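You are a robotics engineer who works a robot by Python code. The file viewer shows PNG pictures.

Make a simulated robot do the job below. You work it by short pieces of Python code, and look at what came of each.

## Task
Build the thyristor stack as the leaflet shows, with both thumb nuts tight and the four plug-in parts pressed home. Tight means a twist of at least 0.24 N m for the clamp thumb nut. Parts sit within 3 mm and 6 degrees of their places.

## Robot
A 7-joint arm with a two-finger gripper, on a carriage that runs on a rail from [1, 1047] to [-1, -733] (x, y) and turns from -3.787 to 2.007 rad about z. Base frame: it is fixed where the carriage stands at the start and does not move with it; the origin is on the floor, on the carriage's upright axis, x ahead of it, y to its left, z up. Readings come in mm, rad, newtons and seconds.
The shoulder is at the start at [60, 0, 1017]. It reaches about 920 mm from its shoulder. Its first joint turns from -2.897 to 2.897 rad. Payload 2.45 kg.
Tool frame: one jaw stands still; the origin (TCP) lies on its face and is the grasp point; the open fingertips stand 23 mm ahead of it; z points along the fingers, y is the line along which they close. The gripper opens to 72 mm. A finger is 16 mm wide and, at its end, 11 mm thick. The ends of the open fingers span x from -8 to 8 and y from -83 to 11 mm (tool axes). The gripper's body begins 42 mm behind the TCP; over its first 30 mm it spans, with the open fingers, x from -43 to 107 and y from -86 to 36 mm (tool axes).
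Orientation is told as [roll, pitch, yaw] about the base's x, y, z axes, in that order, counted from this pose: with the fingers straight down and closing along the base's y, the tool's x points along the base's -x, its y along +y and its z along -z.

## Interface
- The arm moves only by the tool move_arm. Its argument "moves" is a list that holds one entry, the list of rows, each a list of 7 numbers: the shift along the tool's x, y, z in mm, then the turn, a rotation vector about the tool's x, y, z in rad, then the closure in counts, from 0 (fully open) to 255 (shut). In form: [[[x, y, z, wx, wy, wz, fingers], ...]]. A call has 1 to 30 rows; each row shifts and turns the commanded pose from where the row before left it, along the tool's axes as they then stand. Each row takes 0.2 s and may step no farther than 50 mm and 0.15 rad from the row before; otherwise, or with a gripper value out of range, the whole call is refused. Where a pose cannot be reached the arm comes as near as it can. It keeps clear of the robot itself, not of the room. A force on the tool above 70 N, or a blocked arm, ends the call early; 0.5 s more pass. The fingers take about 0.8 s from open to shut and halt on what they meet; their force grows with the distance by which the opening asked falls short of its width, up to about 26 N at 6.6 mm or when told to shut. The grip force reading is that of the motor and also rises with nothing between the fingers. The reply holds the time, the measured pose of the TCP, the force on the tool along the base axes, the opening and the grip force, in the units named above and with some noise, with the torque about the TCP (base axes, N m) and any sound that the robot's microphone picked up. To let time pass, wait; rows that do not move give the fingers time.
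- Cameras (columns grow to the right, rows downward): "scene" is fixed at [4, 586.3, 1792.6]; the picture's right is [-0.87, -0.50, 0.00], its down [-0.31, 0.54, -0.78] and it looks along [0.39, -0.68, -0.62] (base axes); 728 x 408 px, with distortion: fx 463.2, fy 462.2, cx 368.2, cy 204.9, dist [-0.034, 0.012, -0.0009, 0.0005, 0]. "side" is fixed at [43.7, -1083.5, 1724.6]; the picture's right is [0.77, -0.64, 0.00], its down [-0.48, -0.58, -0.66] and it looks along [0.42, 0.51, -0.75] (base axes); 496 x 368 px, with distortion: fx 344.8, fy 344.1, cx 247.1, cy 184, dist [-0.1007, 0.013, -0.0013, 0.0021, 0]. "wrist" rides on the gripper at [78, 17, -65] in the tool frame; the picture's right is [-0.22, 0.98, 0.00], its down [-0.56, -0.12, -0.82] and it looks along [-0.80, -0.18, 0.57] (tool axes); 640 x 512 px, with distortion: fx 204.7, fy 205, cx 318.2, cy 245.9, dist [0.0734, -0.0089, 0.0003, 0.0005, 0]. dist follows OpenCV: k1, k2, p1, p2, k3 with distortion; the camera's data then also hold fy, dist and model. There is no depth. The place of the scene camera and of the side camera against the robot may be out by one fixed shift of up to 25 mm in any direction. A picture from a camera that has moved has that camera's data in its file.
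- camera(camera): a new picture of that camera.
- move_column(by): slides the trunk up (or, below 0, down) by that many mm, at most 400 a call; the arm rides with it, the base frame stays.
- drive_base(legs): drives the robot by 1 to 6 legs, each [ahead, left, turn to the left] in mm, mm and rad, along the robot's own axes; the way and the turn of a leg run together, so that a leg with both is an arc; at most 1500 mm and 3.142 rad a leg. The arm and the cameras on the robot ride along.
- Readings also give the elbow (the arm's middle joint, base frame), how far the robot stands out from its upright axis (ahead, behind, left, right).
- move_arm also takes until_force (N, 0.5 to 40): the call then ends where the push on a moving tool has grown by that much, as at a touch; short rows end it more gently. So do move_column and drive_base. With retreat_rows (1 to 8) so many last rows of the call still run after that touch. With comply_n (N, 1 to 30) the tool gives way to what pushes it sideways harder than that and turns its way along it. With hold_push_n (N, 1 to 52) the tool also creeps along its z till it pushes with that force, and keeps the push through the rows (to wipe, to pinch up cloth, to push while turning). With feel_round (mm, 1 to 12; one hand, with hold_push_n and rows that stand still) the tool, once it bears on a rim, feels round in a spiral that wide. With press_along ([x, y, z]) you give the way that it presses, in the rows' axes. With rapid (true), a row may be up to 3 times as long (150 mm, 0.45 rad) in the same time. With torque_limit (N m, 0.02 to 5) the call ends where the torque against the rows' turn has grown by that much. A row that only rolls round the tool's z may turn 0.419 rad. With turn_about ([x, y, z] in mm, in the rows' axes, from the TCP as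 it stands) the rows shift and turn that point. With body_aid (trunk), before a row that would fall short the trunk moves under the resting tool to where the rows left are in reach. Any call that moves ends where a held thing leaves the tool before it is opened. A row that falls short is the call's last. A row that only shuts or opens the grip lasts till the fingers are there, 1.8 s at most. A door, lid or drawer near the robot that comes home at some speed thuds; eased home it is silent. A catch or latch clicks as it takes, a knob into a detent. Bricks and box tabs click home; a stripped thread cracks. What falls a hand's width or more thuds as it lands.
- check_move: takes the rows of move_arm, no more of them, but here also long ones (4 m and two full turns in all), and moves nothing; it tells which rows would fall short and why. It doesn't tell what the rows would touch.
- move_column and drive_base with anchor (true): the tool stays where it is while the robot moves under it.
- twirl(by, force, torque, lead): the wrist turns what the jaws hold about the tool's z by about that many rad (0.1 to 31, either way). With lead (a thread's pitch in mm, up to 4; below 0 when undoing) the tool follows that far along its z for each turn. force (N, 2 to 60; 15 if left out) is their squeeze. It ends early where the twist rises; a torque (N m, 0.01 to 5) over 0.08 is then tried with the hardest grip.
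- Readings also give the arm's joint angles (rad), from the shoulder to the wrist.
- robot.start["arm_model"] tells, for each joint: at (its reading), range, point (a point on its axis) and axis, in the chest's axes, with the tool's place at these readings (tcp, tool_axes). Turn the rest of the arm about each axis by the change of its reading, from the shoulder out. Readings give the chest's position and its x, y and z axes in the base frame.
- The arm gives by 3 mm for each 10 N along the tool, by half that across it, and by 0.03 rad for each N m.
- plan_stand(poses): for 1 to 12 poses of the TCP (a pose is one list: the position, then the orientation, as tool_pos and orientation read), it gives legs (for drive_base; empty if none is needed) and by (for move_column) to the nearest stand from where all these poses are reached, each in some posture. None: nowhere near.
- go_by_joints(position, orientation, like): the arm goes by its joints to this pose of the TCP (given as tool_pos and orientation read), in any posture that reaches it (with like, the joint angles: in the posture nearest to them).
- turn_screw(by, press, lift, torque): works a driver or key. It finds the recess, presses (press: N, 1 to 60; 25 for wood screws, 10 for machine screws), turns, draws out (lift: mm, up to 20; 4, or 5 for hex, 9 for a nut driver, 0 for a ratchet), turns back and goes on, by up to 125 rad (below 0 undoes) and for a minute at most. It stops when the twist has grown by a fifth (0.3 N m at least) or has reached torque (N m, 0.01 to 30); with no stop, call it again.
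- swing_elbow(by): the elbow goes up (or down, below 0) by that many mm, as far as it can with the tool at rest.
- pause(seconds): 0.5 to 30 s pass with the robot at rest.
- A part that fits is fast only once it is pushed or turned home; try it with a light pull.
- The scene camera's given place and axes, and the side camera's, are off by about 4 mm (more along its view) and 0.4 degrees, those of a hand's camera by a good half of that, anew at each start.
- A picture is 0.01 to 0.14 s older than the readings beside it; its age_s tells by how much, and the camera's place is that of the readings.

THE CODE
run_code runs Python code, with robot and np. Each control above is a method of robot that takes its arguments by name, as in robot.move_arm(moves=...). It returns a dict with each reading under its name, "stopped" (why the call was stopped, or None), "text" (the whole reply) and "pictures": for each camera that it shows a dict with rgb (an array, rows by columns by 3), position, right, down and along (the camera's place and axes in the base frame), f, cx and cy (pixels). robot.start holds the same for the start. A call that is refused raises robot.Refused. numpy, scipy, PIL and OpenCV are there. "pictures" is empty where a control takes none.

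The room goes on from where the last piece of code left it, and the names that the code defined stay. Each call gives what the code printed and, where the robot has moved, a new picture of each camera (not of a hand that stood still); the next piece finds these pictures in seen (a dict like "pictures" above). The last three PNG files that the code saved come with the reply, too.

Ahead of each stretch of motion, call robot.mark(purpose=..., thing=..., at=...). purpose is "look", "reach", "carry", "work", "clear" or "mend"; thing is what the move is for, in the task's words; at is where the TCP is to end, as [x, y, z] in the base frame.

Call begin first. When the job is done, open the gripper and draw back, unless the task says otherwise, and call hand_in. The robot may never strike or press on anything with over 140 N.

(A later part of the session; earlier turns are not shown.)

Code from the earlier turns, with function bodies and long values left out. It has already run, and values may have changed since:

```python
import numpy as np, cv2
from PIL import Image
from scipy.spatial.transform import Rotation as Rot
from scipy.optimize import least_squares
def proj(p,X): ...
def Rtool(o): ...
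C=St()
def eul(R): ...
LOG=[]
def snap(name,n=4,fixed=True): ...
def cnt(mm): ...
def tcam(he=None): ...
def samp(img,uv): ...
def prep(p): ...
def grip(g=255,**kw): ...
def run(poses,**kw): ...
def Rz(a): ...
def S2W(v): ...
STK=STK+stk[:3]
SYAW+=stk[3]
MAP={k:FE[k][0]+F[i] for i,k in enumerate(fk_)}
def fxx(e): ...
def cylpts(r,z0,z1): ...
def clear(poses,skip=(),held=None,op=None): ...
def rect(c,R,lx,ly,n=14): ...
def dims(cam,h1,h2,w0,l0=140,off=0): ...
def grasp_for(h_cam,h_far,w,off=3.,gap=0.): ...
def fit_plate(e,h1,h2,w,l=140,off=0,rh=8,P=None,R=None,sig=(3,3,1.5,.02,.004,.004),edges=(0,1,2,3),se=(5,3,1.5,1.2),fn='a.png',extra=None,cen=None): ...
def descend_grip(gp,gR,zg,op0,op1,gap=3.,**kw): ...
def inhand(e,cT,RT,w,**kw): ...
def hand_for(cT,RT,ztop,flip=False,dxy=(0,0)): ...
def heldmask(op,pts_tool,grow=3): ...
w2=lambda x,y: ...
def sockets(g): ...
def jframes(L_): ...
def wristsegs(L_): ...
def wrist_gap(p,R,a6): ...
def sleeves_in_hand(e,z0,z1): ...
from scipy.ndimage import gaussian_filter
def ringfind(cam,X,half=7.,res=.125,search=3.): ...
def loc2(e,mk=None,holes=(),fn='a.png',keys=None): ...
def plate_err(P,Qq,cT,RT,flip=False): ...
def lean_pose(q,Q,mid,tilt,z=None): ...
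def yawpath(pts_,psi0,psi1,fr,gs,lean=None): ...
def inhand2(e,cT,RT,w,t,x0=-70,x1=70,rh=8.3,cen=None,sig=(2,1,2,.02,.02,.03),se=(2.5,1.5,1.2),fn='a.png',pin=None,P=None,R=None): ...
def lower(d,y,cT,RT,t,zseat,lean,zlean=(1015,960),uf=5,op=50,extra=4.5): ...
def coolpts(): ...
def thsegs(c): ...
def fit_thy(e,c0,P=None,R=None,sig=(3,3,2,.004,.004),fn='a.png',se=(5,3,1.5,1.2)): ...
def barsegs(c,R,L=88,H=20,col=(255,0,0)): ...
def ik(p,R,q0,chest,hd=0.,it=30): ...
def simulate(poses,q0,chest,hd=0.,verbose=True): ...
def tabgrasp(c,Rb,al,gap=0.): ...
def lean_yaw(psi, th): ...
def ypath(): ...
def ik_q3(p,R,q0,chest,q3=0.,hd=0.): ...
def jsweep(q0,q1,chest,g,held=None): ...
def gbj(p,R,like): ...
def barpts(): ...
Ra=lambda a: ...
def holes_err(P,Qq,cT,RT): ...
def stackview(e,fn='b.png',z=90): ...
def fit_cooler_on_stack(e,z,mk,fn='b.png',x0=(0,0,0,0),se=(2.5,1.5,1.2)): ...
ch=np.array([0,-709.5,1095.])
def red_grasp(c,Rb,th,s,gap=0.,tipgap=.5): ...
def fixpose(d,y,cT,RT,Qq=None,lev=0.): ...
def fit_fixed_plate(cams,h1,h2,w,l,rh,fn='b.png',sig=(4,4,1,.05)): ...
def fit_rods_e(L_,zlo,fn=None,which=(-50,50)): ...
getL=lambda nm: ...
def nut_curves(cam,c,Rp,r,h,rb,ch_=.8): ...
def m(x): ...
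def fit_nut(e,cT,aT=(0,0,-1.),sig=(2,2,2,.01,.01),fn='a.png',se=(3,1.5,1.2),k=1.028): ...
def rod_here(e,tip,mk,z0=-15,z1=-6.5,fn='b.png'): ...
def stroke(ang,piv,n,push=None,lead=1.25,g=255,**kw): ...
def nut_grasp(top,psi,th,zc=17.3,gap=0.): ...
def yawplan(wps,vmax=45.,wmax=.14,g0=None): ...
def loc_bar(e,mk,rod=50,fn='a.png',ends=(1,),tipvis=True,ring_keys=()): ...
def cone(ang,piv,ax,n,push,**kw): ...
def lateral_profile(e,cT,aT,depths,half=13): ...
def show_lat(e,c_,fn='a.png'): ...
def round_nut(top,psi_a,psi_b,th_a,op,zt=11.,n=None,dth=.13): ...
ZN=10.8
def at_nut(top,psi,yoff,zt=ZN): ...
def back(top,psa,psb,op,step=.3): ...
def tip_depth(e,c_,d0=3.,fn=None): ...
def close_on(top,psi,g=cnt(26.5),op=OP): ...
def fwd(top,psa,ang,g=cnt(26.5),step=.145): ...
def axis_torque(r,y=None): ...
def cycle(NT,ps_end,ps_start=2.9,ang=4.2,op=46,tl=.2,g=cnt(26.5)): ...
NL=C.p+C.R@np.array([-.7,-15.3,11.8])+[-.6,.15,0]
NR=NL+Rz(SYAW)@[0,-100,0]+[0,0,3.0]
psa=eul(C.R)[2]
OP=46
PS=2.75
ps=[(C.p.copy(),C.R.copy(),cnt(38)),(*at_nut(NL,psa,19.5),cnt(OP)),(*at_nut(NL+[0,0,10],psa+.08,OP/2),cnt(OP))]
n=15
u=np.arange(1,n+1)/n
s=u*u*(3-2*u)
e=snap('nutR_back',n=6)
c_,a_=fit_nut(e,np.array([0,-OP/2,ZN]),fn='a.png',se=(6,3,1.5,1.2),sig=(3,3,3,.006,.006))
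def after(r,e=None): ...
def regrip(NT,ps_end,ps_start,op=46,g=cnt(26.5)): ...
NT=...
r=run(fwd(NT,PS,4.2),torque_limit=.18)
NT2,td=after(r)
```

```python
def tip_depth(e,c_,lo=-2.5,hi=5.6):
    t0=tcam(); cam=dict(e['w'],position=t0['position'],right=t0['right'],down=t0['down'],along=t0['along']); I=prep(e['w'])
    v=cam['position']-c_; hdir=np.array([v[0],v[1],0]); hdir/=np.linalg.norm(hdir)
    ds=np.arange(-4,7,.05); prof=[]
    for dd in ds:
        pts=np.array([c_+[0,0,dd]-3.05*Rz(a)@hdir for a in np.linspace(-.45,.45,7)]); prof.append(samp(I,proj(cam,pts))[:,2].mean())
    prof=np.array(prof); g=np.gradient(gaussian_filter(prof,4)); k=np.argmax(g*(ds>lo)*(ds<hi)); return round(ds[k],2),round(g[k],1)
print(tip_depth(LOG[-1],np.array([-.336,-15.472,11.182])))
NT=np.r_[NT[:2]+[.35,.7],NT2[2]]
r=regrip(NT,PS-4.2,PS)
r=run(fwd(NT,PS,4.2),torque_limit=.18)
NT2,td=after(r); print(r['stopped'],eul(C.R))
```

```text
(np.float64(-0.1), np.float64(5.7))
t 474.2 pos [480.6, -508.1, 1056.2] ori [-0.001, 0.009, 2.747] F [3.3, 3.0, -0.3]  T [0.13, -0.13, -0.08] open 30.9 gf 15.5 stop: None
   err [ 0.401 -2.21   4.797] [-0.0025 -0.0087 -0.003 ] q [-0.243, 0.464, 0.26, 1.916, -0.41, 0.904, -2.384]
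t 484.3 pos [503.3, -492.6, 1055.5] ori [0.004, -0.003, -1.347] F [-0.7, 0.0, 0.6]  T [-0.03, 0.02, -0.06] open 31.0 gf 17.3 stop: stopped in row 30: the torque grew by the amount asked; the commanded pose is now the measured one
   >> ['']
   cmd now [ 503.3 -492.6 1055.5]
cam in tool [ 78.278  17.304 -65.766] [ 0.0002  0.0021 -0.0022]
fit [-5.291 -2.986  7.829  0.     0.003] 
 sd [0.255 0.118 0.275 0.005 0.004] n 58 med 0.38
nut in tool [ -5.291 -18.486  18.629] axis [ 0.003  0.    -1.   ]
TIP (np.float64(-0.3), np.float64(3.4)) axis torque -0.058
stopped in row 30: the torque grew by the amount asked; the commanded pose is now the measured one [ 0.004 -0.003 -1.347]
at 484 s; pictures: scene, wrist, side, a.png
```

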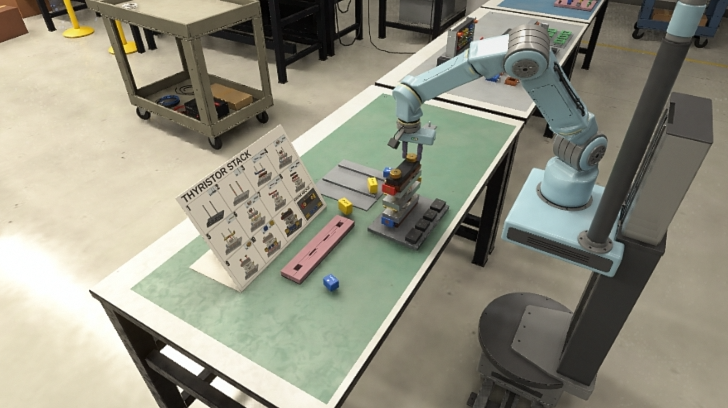

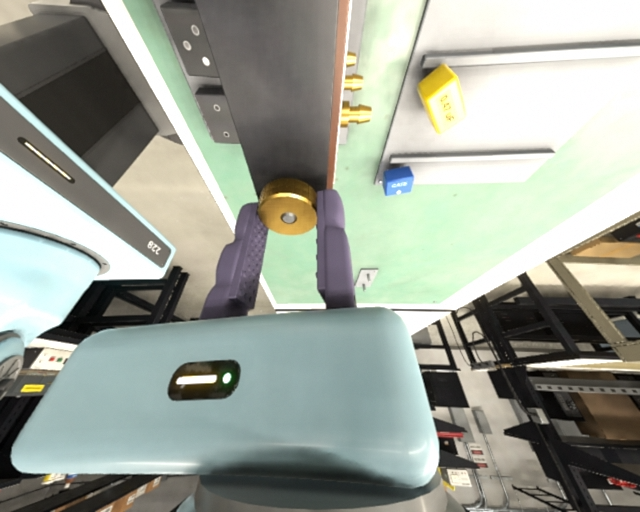

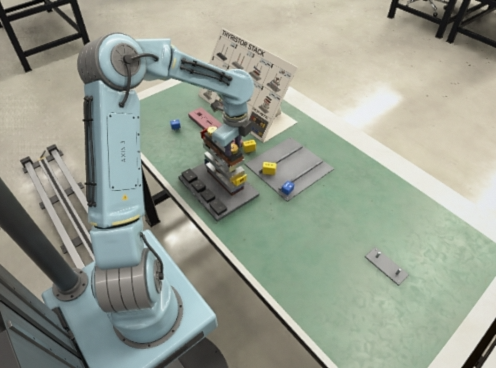

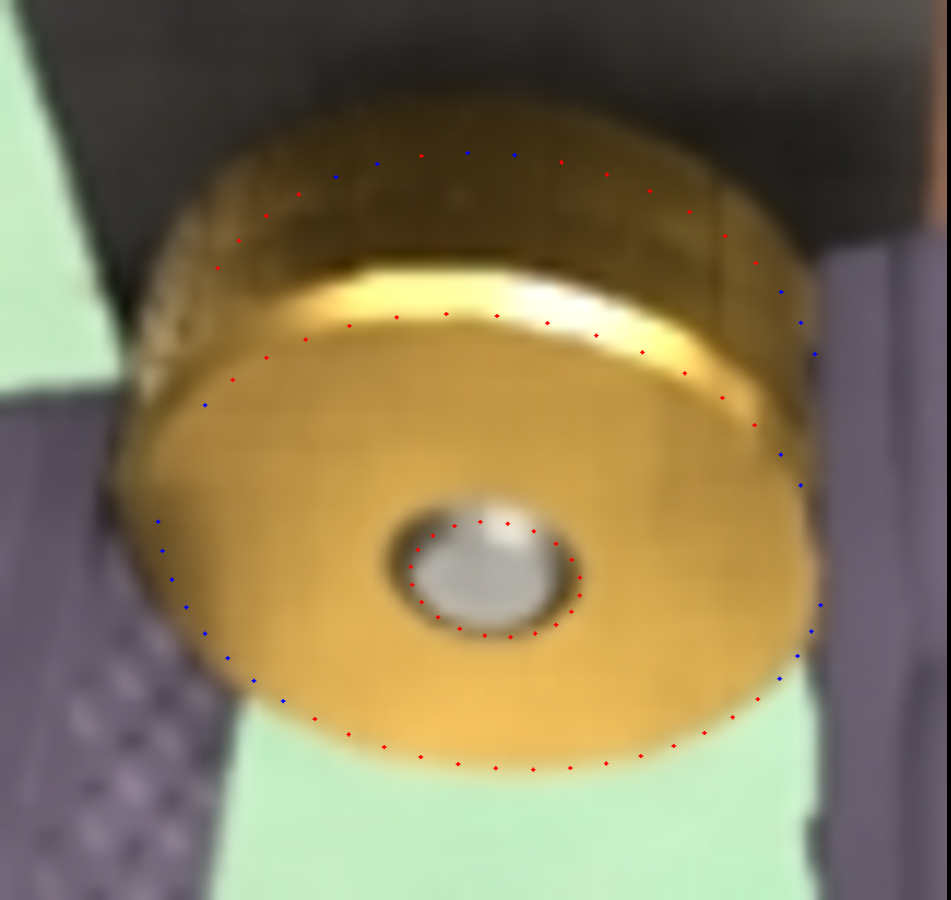

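```python
e=LOG[-1]
c_,a_=fit_nut(e,np.array([2.5,-15.6,11.5]),fn='a.png',se=(2,1.5,1.2),sig=(2,2,2,.006,.006)); print(tip_depth(e,c_))
P,Qq=loc2(e,heldmask(31,cylpts(17,0,13)+c_)); print('nut top',P+Qq@c_-STK)
e2=snap('nutR_stop',n=4); stackview(e2,'b.png',z=110)
```

```text
fit [-0.341 -0.325  0.892  0.003 -0.001] 
 sd [0.169 0.089 0.196 0.005 0.004] n 61 med 0.15
nut in tool [  2.159 -15.925  12.392] axis [-0.001  0.003 -1.   ]
(np.float64(-0.85), np.float64(3.9))
n 4 res px [0.11 0.01 0.03 0.02] sd [0.42  0.355 0.454]
located [ 501.646 -492.244 1055.951] minus cmd [-1.654  0.356  0.451] [0.001 0.002 0.   ]
nut top [ -0.567 -51.252 183.356]
cam in tool [ 78.278  17.304 -65.766] [ 0.0002  0.0021 -0.0022]
at 484 s; pictures: a.png, b.png
```

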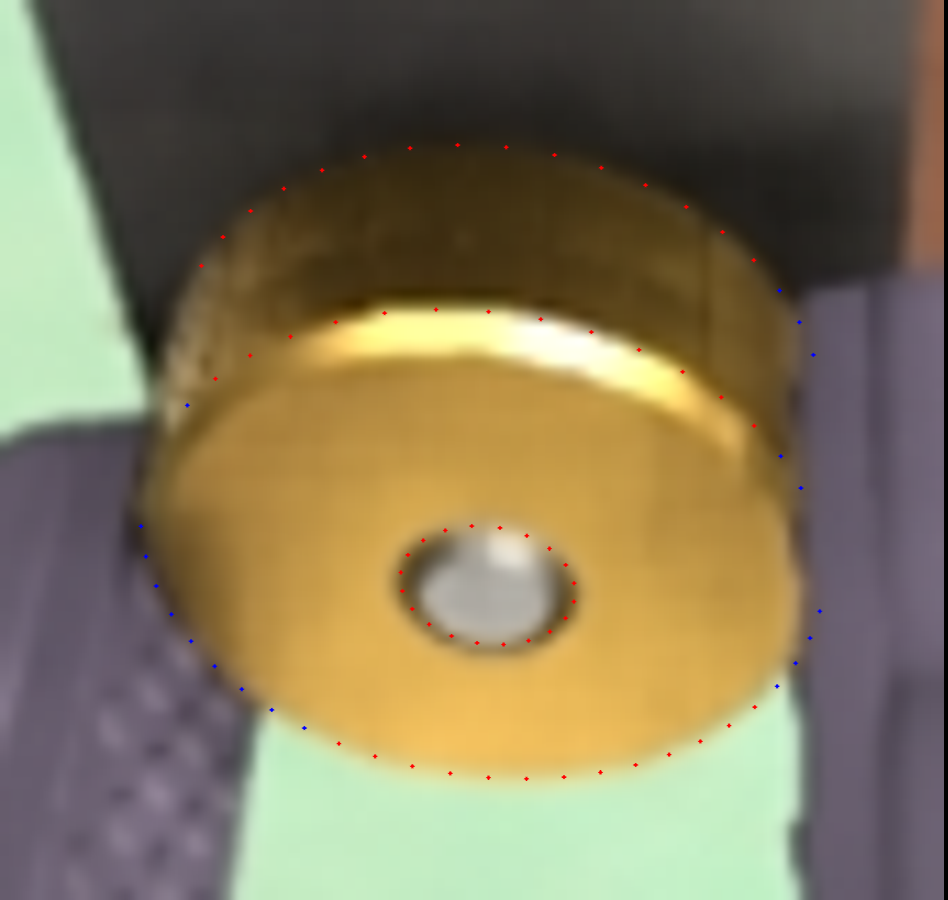

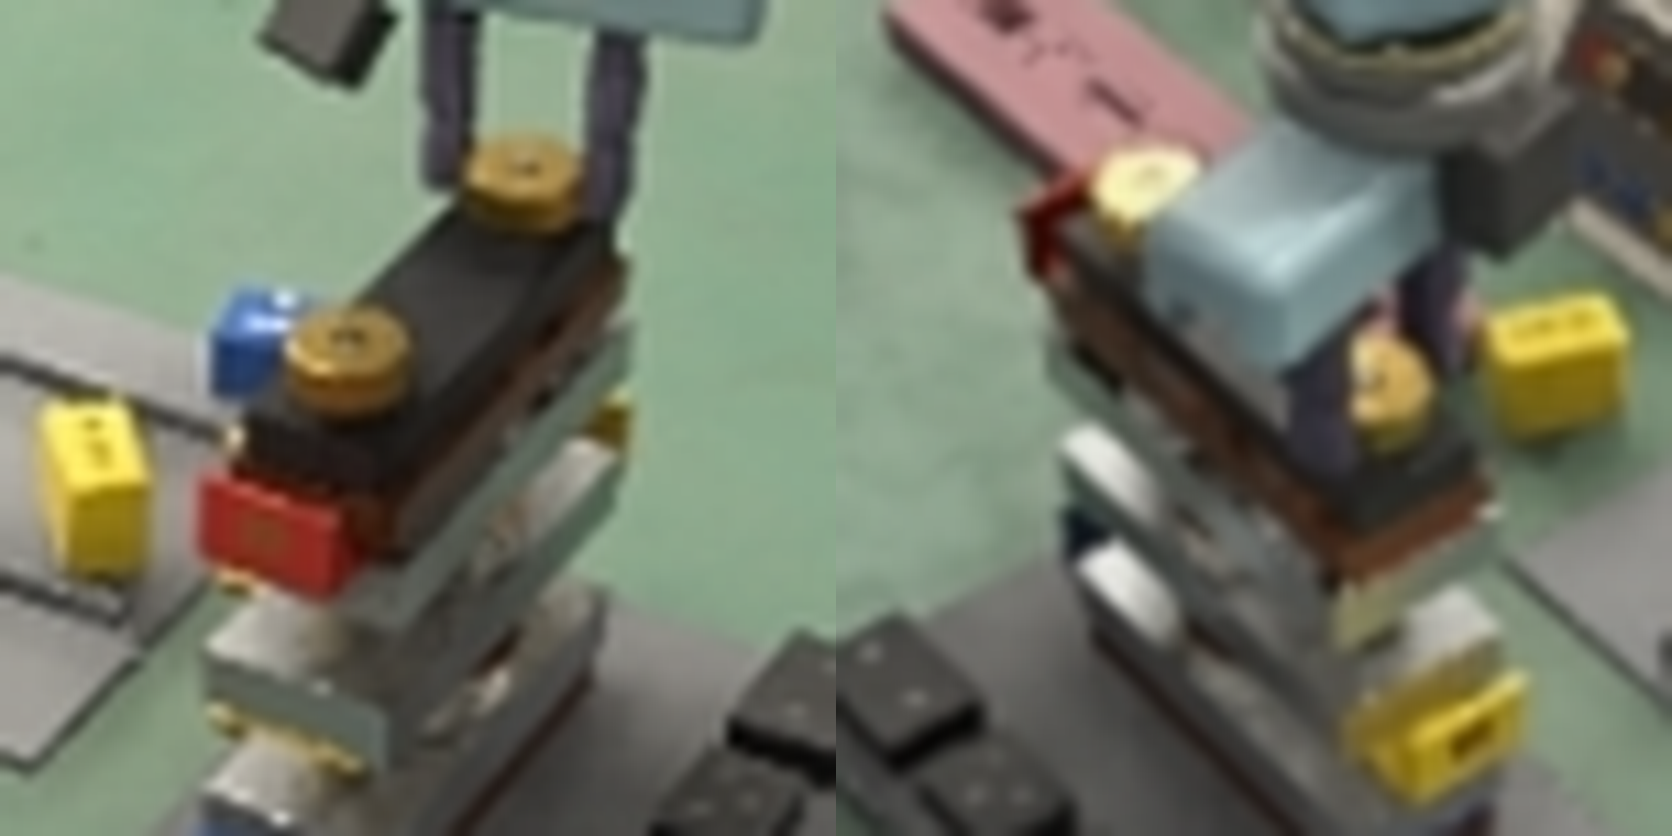

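```python
print(robot.camera(camera='side').keys())
def twist(piv,r):
    R_=Rtool(r['orientation']); F=np.array(r.get('mean force',r['contact_force'])); T=np.array(r['torque']); return (T-np.cross(R_@piv/1000,F))[2]
def tighten(piv,dang,n=2,tl=.45):
    pw=C.p+C.R@piv; ps=[]
    for i in range(1,n+1):
        R_=Rz(-dang*i/n)@C.R; ps.append((pw-R_@piv-[0,0,.2*dang*i/n],R_,255))
    r=run(ps+[ps[-1]]*2,torque_limit=tl); t_=twist(piv,r); print('   twist',round(t_,3)); return r,t_
piv=np.array([c_[0],-15.5,0])
robot.mark(purpose='work',thing='thumb nut',at=C.p.tolist())
r=grip(255); print(twist(piv,r))
for i in range(3):
    r,t_=tighten(piv,.15)
    if r['stopped'] or t_>.3: break
```

```text
dict_keys(['stopped', 'text', 'taken', 'pictures'])
t 484.6 pos [503.2, -492.6, 1055.5] ori [0.003, -0.004, -1.347] F [1.9, -2.7, 0.2] [0.35, -2.6, -0.11] T [-0.02, -0.01, 0.01] open 31.0 gf 26.0 stop: None
   err [-0.1  0.   0. ] [-0.0012  0.0008 -0.    ] q [-1.021, 0.646, -0.824, 1.822, 0.284, 1.086, 0.998]
-0.031007639641630926
t 485.5 pos [501.8, -493.1, 1055.1] ori [0.001, -0.004, -1.495] F [-2.8, 0.2, 1.2] [-1.82, 0.17, 0.08] T [0.02, 0.01, 0.0] open 30.3 gf 24.0 stop: None
   err [-1.524  1.845 -0.37 ] [-0.0012  0.0029  0.002 ] q [-1.042, 0.661, -0.864, 1.824, 0.307, 1.108, 1.108]
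   twist 0.001
t 486.8 pos [501.1, -496.8, 1056.2] ori [0.005, -0.002, -1.641] F [-2.0, -0.4, -0.5] [-2.56, -0.09, 0.35] T [-0.03, 0.05, 0.11] open 30.3 gf 23.8 stop: None
   err [-1.898  0.467  0.76 ] [ 0.0009 -0.0011  0.006 ] q [-1.063, 0.674, -0.906, 1.833, 0.339, 1.119, 1.215]
   twist 0.1
t 487.7 pos [500.9, -499.5, 1055.8] ori [0.003, -0.005, -1.792] F [-2.4, -0.2, 0.4] [-2.61, -0.9, 0.05] T [-0.09, -0.02, 0.25] open 30.3 gf 23.7 stop: None
   err [-1.429  0.015  0.39 ] [-0.0017  0.0014  0.005 ] q [-1.084, 0.691, -0.948, 1.834, 0.361, 1.141, 1.328]
   twist 0.222
at 488 s; pictures: scene, wrist, side
```

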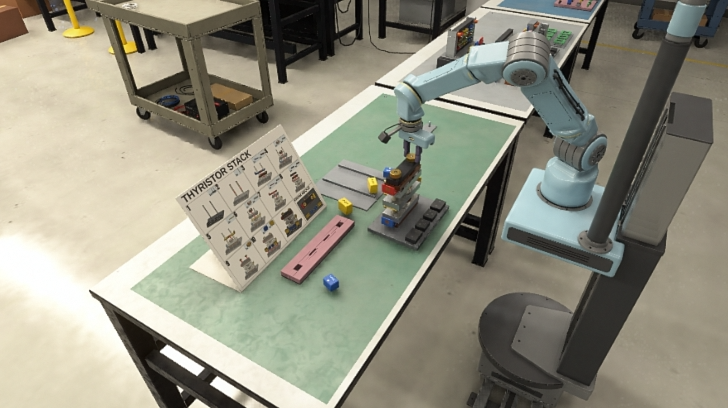

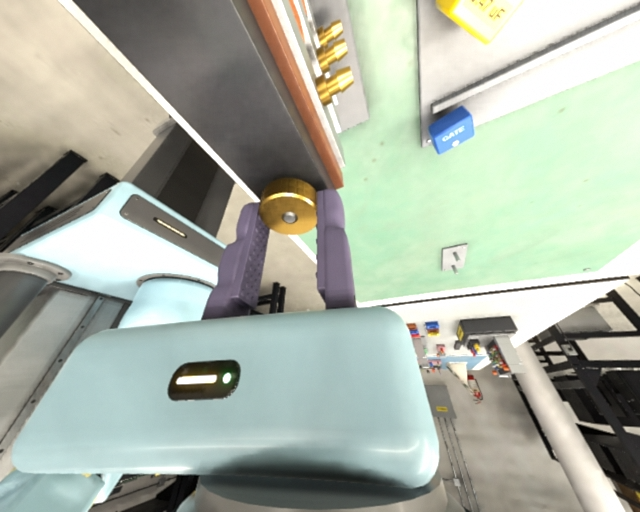

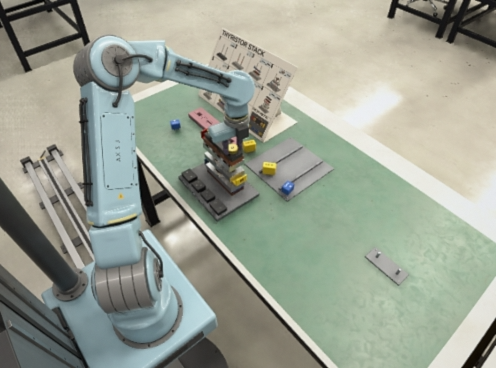

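```python
eA=snap('tR0',n=6,fixed=False)
for i in range(3):
    r,t_=tighten(piv,.12)
    if r['stopped'] or t_>.33: break
e=snap('tR1',n=6,fixed=False)
Image.fromarray(np.hstack([np.array(Image.fromarray(l['w']['rgb']).crop((245,165,335,245)).resize((900,800),Image.LANCZOS)) for l in (eA,e)])).save('b.png')
```

```text
cam in tool [ 78.028  16.81  -65.341] [ 0.0001  0.0053 -0.0025]
t 488.6 pos [500.1, -500.6, 1056.0] ori [0.001, -0.006, -1.913] F [-0.6, -1.9, -0.1] [-1.78, -1.04, 0.31] T [-0.04, -0.03, 0.27] open 30.3 gf 23.8 stop: None
   err [-1.455  0.625  0.614] [-0.0018  0.0038  0.004 ] q [-1.101, 0.707, -0.983, 1.84, 0.38, 1.161, 1.419]
   twist 0.243
t 489.5 pos [499.5, -502.3, 1053.4] ori [0.002, 0.001, -2.027] F [-0.4, -1.6, 0.6] [-0.17, -1.1, -0.05] T [-0.05, -0.08, 0.26] open 30.3 gf 23.0 stop: None
   err [-1.083  0.531 -1.962] [0.0045 0.     0.01  ] q [-1.119, 0.719, -1.016, 1.847, 0.405, 1.171, 1.501]
   twist 0.244
t 490.4 pos [498.5, -504.7, 1055.7] ori [0.002, -0.003, -2.145] F [-1.0, -0.3, -0.5] [-0.2, -1.85, 0.11] T [0.01, 0.03, 0.19] open 30.3 gf 23.4 stop: None
   err [-0.926 -0.392  0.362] [0.0011 0.0017 0.012 ] q [-1.136, 0.735, -1.049, 1.852, 0.424, 1.19, 1.59]
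   twist 0.166
cam in tool [ 78.268  16.663 -65.202] [-0.0007  0.0048 -0.0019]
at 490 s; pictures: scene, wrist, side, b.png
```

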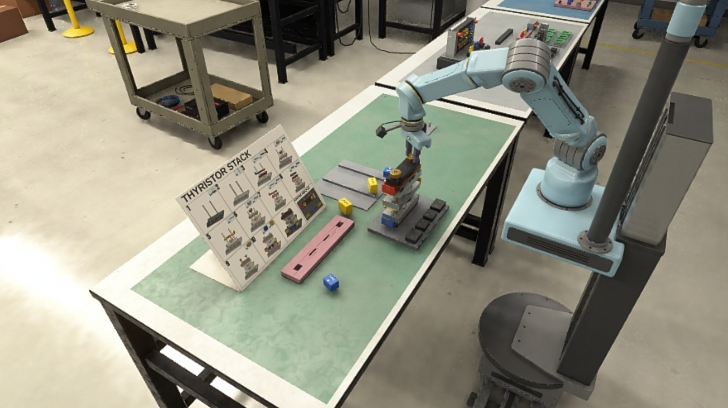

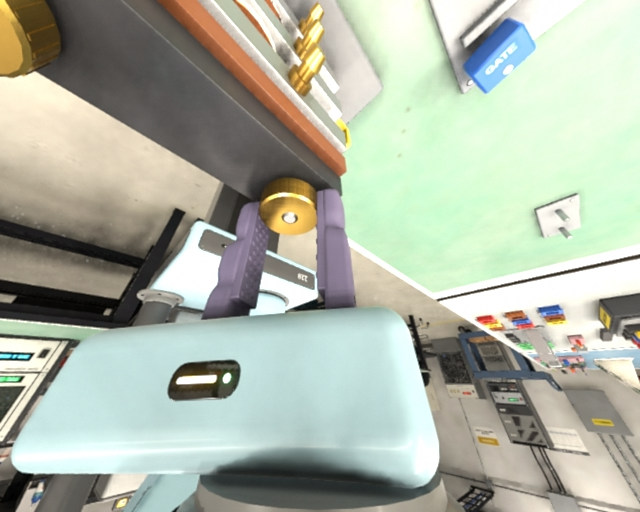

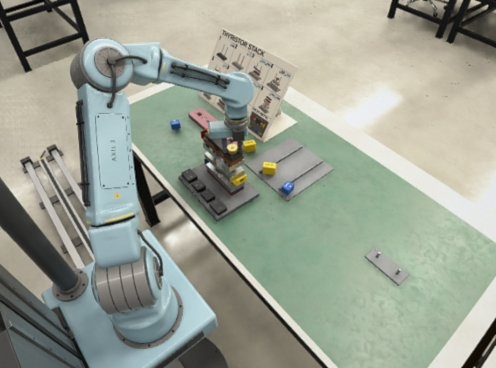

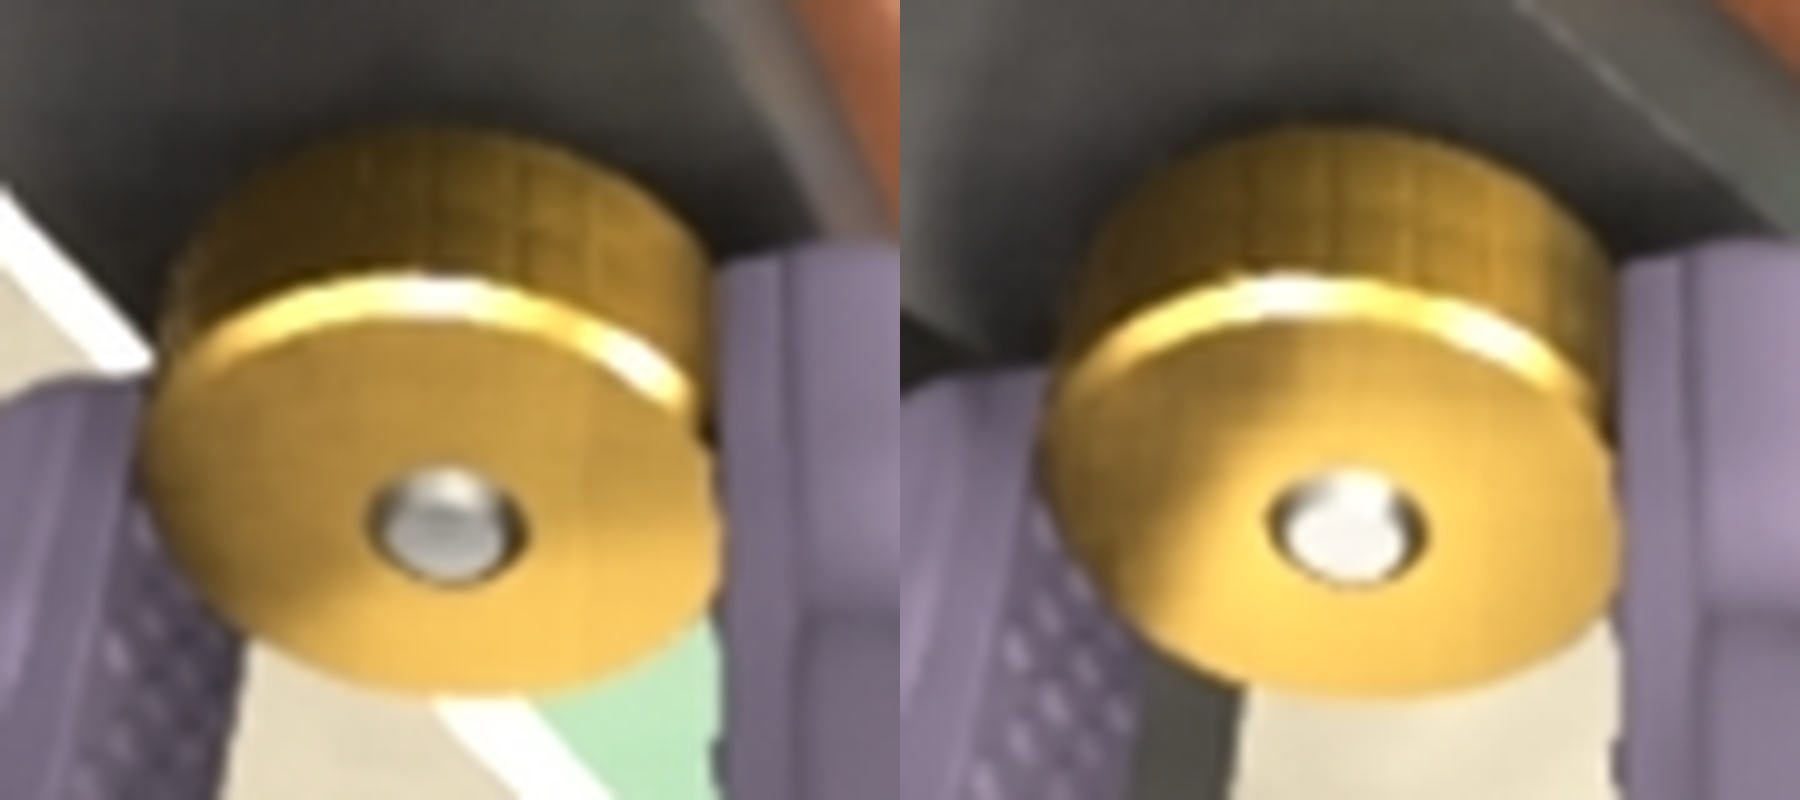

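```python
e=snap('tR1f',n=10); eA=getL('nutR_back')
def shift_at(a,b,X,half=6):
    out=[]
    for ca,cb in zip(fxx(a),fxx(b)):
        u=proj(ca,X)[0]; g=np.stack(np.meshgrid(np.arange(-half,half+.1,.5),np.arange(-half,half+.1,.5)),-1).reshape(-1,2)+u
        A=samp(prep(ca),g)
        def f(x): B=samp(prep(cb),g+x[:2]); return (B*x[2:5]-A).ravel()
        o=least_squares(f,[0,0,1,1,1],loss='soft_l1',f_scale=5,diff_step=None,x_scale=[1,1,.1,.1,.1]); pz=proj(ca,np.array(X)+[0,0,1])[0]-u
        out.append((o.x[:2].round(2).tolist(),pz.round(2).tolist(),round(float(np.abs(o.fun).mean()),1)))
    return out
for nm,X in (('red tab',S2W((0,91,148))),('blue tab',S2W((0,91,28))),('cooler3 R',S2W((-27,-68,124))),('yellow tab',S2W((0,-91,78))),('ins R',S2W((-24,-68,146))),('socket',MAP['s4a'])): print(nm,shift_at(eA,e,X))
```

```text
cam in tool [ 78.268  16.663 -65.202] [-0.0007  0.0048 -0.0019]
red tab [([0.24, -0.12], [0.01, -0.29], 7.3), ([-0.0, -0.08], [-0.03, -0.24], 18.9)]
blue tab [([-0.01, 0.05], [0.01, -0.26], 2.7), ([-0.03, -0.04], [-0.02, -0.21], 6.1)]
cooler3 R [([-0.39, 0.11], [0.02, -0.27], 5.8), ([0.27, 0.11], [-0.01, -0.24], 6.3)]
yellow tab [([-0.25, 0.17], [0.02, -0.26], 8.4), ([0.21, 0.02], [-0.0, -0.22], 6.0)]
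ins R [([-0.26, 0.0], [0.02, -0.28], 6.3), ([0.02, 0.15], [-0.01, -0.24], 6.4)]
socket [([0.01, -0.06], [0.03, -0.25], 2.5), ([-0.11, -0.06], [-0.02, -0.2], 2.3)]
at 490 s; pictures: none, as the robot has not moved
```

```python
c_,a_=fit_nut(e,np.array([2.,-15.3,12.3]),fn=None,se=(2,1.5,1.2),sig=(2,2,2,.006,.006))
NT=C.p+C.R@c_+[-.05,-.25,-.8]; psa=eul(C.R)[2]
r=regrip(NT,psa,1.2,g=255)
e=snap('tR2',n=6,fixed=False); c_,a_=fit_nut(e,np.array([0,-15.3,11.]),fn='a.png',se=(3,1.5,1.2),sig=(2,2,2,.006,.006)); piv=np.array([c_[0],-15.3,0])
F=np.array(r['contact_force']); print(F)
for i in range(4):
    r,t_=tighten(piv,.3 if i<1 else .24,n=3 if i<1 else 2)
    if r['stopped'] or t_>.33: break
```

```text
fit [-0.036 -0.14   0.304  0.002  0.003] 
 sd [0.16  0.084 0.188 0.005 0.003] n 61 med 0.14
nut in tool [  1.964 -15.44   12.604] axis [ 0.003  0.002 -1.   ]
t 494.4 pos [472.5, -488.0, 1053.1] ori [-0.003, -0.003, 1.201] F [3.2, 0.9, 0.9]  T [0.01, 0.05, 0.03] open 31.3 gf 25.6 stop: None
   err [-0.582  0.787  0.434] [ 0.0017 -0.0039  0.001 ] q [-0.564, 0.464, -0.101, 1.916, -0.166, 0.887, -1.007]
cam in tool [ 77.698  16.48  -64.883] [-0.0024  0.0007 -0.0027]
fit [ 0.683 -0.215 -2.431 -0.    -0.   ] 
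 sd [0.183 0.096 0.196 0.005 0.004] n 58 med 0.09
nut in tool [  0.683 -15.515   8.569] axis [-0. -0. -1.]
[3.2 0.9 0.9]
t 495.9 pos [474.2, -483.7, 1052.9] ori [-0.004, -0.003, 0.901] F [2.7, -0.9, -0.6] [2.35, -1.31, 0.23] T [0.01, 0.01, 0.2] open 30.2 gf 26.2 stop: None
   err [-1.334  1.222  0.294] [-0.0001 -0.005   0.001 ] q [-0.623, 0.473, -0.175, 1.906, -0.122, 0.894, -0.745]
   twist 0.192
t 496.8 pos [476.4, -481.8, 1051.5] ori [-0.002, -0.005, 0.667] F [0.0, -1.6, 0.0] [1.29, -2.01, 0.16] T [-0.03, 0.0, 0.22] open 30.2 gf 26.4 stop: None
   err [-1.853  0.662 -1.058] [ 0.0015 -0.0052  0.007 ] q [-0.668, 0.485, -0.232, 1.892, -0.089, 0.906, -0.546]
   twist 0.222
t 497.7 pos [479.6, -480.2, 1052.4] ori [-0.003, -0.003, 0.429] F [0.8, -0.2, 0.6] [0.76, 0.26, 0.62] T [0.01, -0.03, 0.29] open 30.2 gf 26.1 stop: None
   err [-1.879  0.519 -0.11 ] [-0.0015 -0.004   0.009 ] q [-0.712, 0.497, -0.29, 1.878, -0.052, 0.92, -0.347]
   twist 0.278
t 498.6 pos [482.8, -478.5, 1052.9] ori [0.0, -0.004, 0.191] F [0.6, 0.1, -0.5] [-0.65, 0.49, 0.09] T [-0.01, 0.0, 0.36] open 30.2 gf 25.9 stop: None
   err [-2.227  1.292  0.438] [ 0.0007 -0.0039  0.011 ] q [-0.771, 0.515, -0.375, 1.864, 0.002, 0.941, -0.169]
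   twist 0.369
at 499 s; pictures: scene, wrist, side, a.png
```

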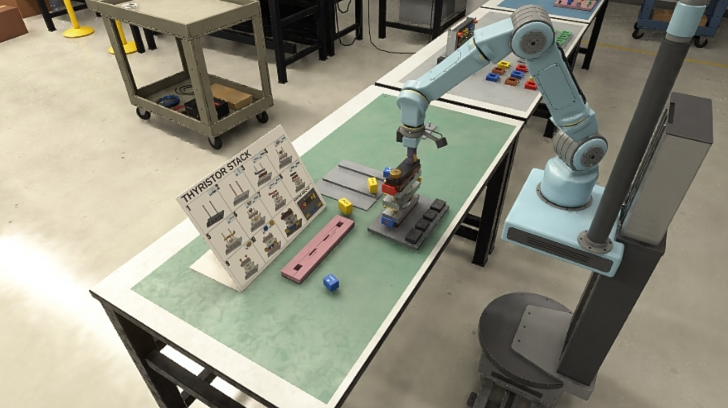

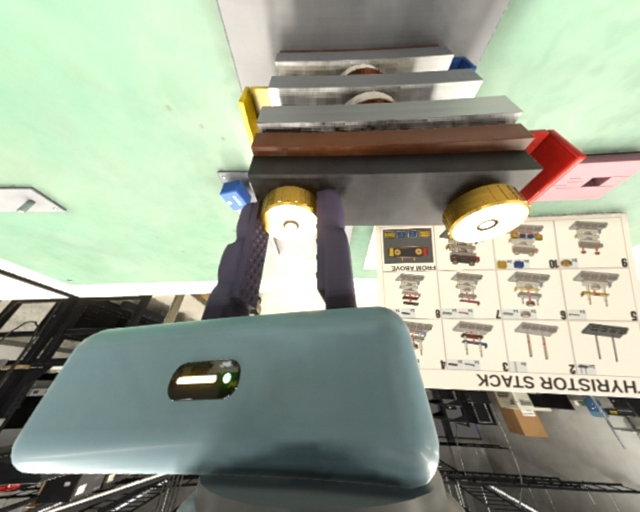

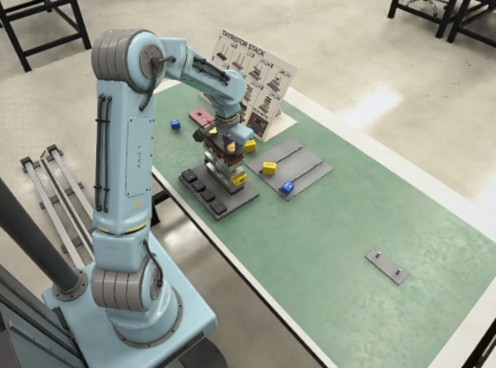

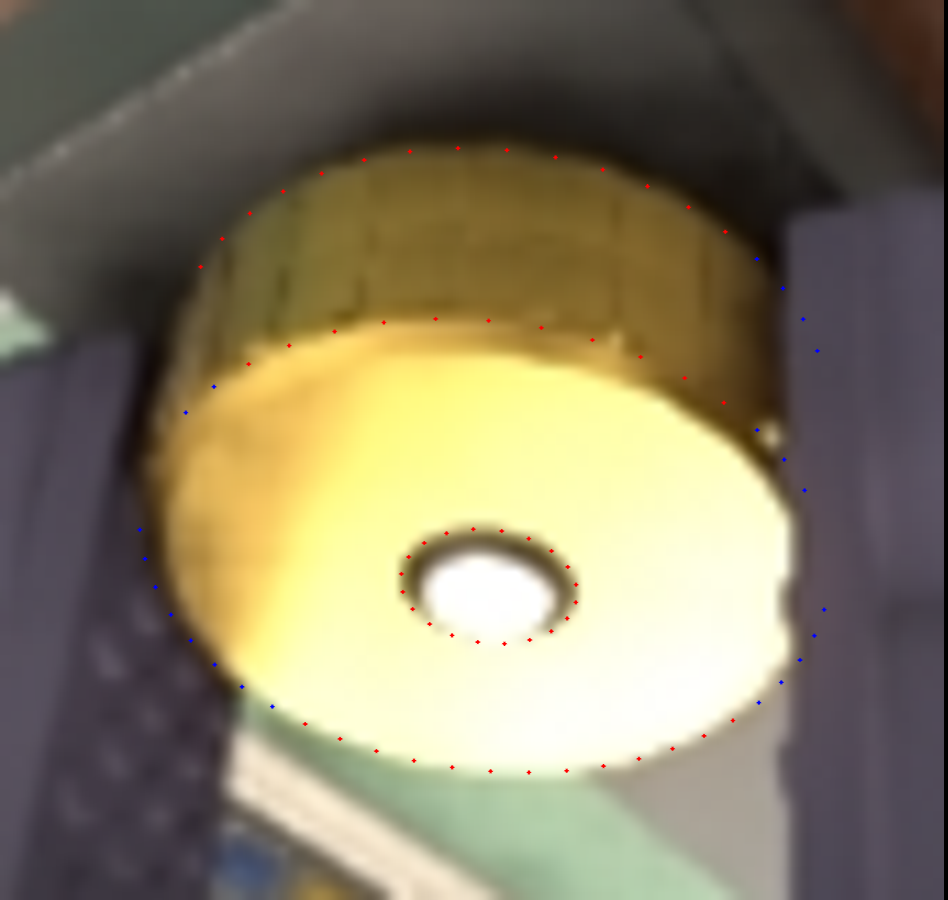

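```python
e=snap('tR3',n=4,fixed=False)
C.p=C.p+[-1.8,1.,0]
NRt=C.p+C.R@np.array([.7,-15.1,8.7]); NL=NRt+Rz(SYAW)@[0,100,0]+[.6,-.3,1.1]; print(NRt-STK,NL-STK)
psa=eul(C.R)[2]; OP=46; PS=2.9
def hop(A,B,psa,psb,n=12,za=8.7):
    ps=[(C.p.copy(),C.R.copy(),cnt(38)),(*at_nut(A,psa,19.5,za),cnt(OP)),(*at_nut(A+[0,0,10],psa+.08,OP/2),cnt(OP))]
    for ui in np.arange(1,n+1)/n:
        zz=np.interp(ui,[0,.13,.25,.75,.87,1],[10,23,26,26,22,7]); tt=np.clip((ui-.1)/.72,0,1); tt=tt*tt*(3-2*tt)
        ps.append((*at_nut(A+(B-A)*tt+[0,0,zz],psa+.08+(psb-.08-psa-.08)*ui,OP/2),cnt(OP)))
    return ps+[(*at_nut(B,psb,OP/2),cnt(OP))]
ps=hop(NRt,NL,psa,PS); clear(ps); simulate(ps,C.last['joint angles'],ch)
robot.mark(purpose='reach',thing='thumb nut',at=ps[-1][0].tolist())
r=run(ps,rapid=True)
e=snap('nutL_back2',n=6); c_,a_=fit_nut(e,np.array([0,-OP/2,ZN]),fn='a.png',se=(6,3,1.5,1.2),sig=(3,3,3,.006,.006)); print(tip_depth(e,c_))
```

```text
cam in tool [ 77.758  17.936 -64.112] [0.0009 0.005  0.0002]
[ -1.002 -51.334 183.605] [  1.331  48.351 184.705]
clear: [(('fixed', 'rod'), 9.9), (('moving', 'rod'), 16.9), (('body', 'rod'), 48.8), (('box', 'rod'), 56.0), (('flange', 'rod'), 83.8)]
q end [-0.404  0.564  0.288  1.739 -0.471  1.013 -2.391] min [-0.785  0.439 -0.376  1.732 -0.471  0.946 -2.391] max [-0.404  0.564  0.288  1.862  0.002  1.062 -0.152] err 0.0001 arm-rod 126.9 end 131.1
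t 502.5 pos [482.7, -416.5, 1055.6] ori [-0.001, -0.003, 2.902] F [0.0, -0.6, -0.4]  T [-0.01, -0.04, -0.04] open 46.4 gf 0.1 stop: None
   err [ 0.629 -0.079 -0.062] [0.0017 0.0027 0.002 ] q [-0.386, 0.565, 0.304, 1.74, -0.48, 1.016, -2.389]
cam in tool [ 77.324  17.233 -65.15 ] [-0.0002  0.0029 -0.0019]
fit [ 0.322 -2.045  1.484  0.001  0.001] 
 sd [0.158 0.089 0.175 0.004 0.004] n 74 med 0.16
nut in tool [  0.322 -25.045  12.284] axis [ 0.001  0.001 -1.   ]
(np.float64(0.05), np.float64(7.0))
at 503 s; pictures: scene, wrist, side, a.png
```

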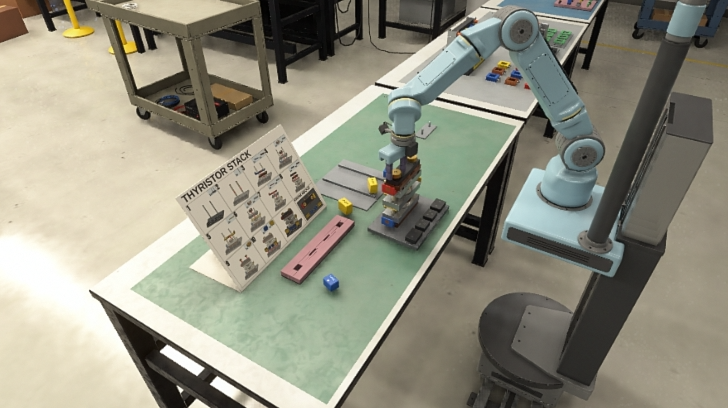

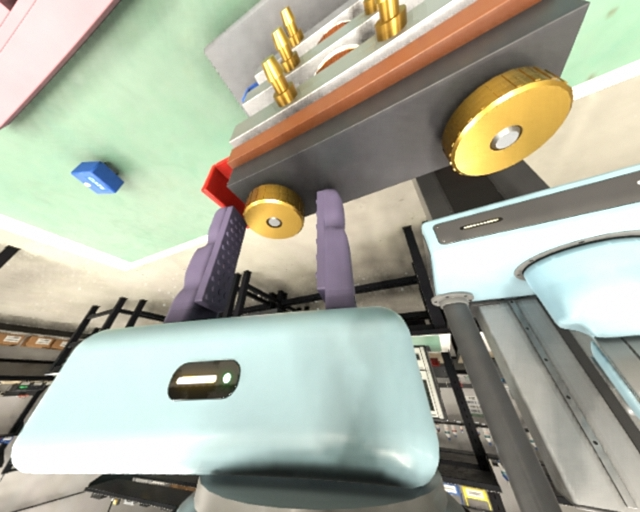

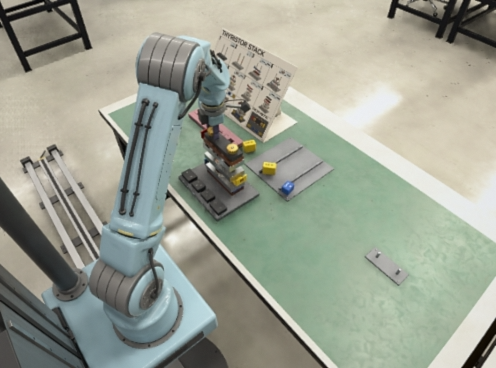

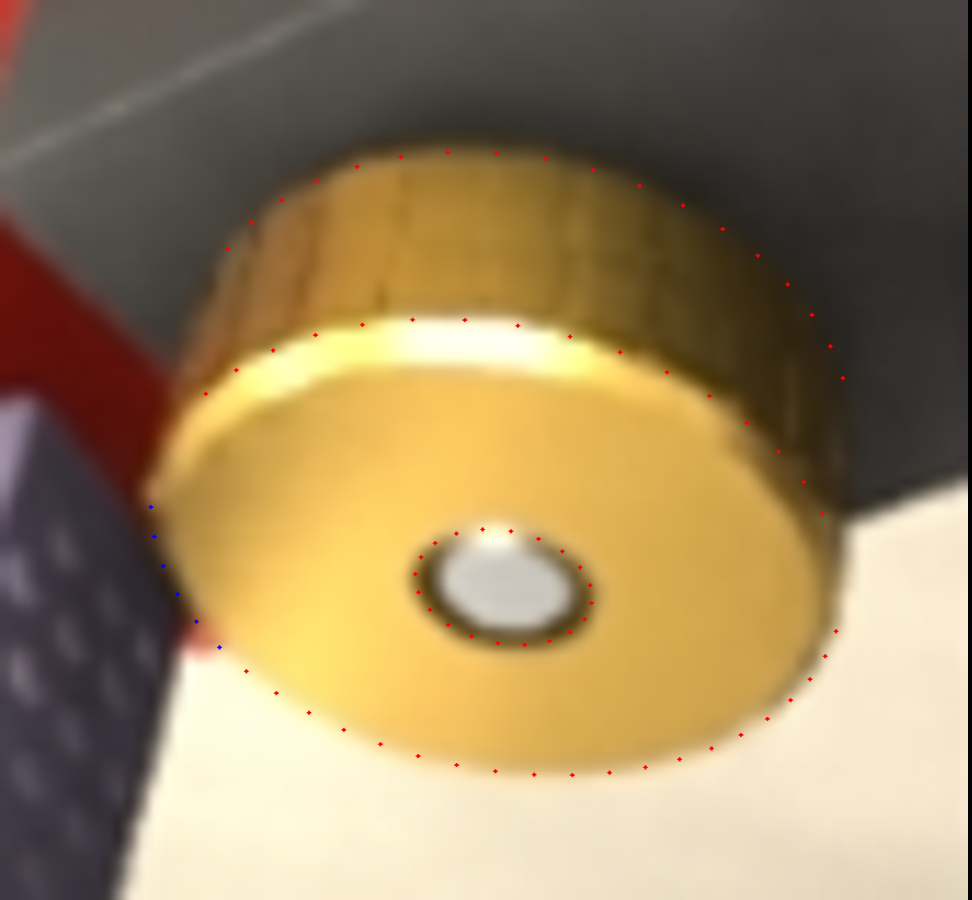

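```python
NT=C.p+C.R@c_+[0,0,.6]
robot.mark(purpose='work',thing='thumb nut',at=at_nut(NT,PS-4.2,15.4)[0].tolist())
r=run(close_on(NT,PS,g=255)); F=np.array(r['contact_force']); NT=NT+np.r_[F[:2]*.12,0]
r=run(fwd(NT,PS,4.2,g=255),torque_limit=.26)
e=snap('tL1',n=6,fixed=False); c_,a_=fit_nut(e,np.array([0.5,-15.3,11.5]),fn='a.png',se=(3,1.5,1.2),sig=(2,2,2,.006,.006)); piv=np.array([c_[0],-15.3,0]); print(tip_depth(e,c_),twist(piv,r))
```

```text
t 503.7 pos [485.3, -408.8, 1055.6] ori [0.001, -0.001, 2.896] F [-1.5, -1.9, 0.5]  T [0.01, -0.02, 0.01] open 30.3 gf 25.7 stop: None
   err [ 0.632 -1.57   0.822] [-0.0007  0.0012 -0.004 ] q [-0.401, 0.581, 0.3, 1.712, -0.487, 1.033, -2.379]
t 509.8 pos [484.0, -379.0, 1055.9] ori [-0.001, -0.003, 0.324] F [-1.0, -1.0, 0.5]  T [0.02, 0.06, -0.1] open 30.3 gf 25.5 stop: stopped in row 19: the torque grew by the amount asked; the commanded pose is now the measured one
   >> ['']
   cmd now [ 484.  -379.  1055.9]
cam in tool [ 77.278  17.408 -63.55 ] [-0.0001  0.003  -0.0044]
fit [ 0.695  0.287 -1.259  0.005  0.002] 
 sd [0.185 0.094 0.204 0.005 0.004] n 58 med 0.17
nut in tool [  1.195 -15.013  10.241] axis [ 0.002  0.005 -1.   ]
(np.float64(0.05), np.float64(6.0)) -0.08137779861072943
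at 510 s; pictures: scene, wrist, side, a.png
```

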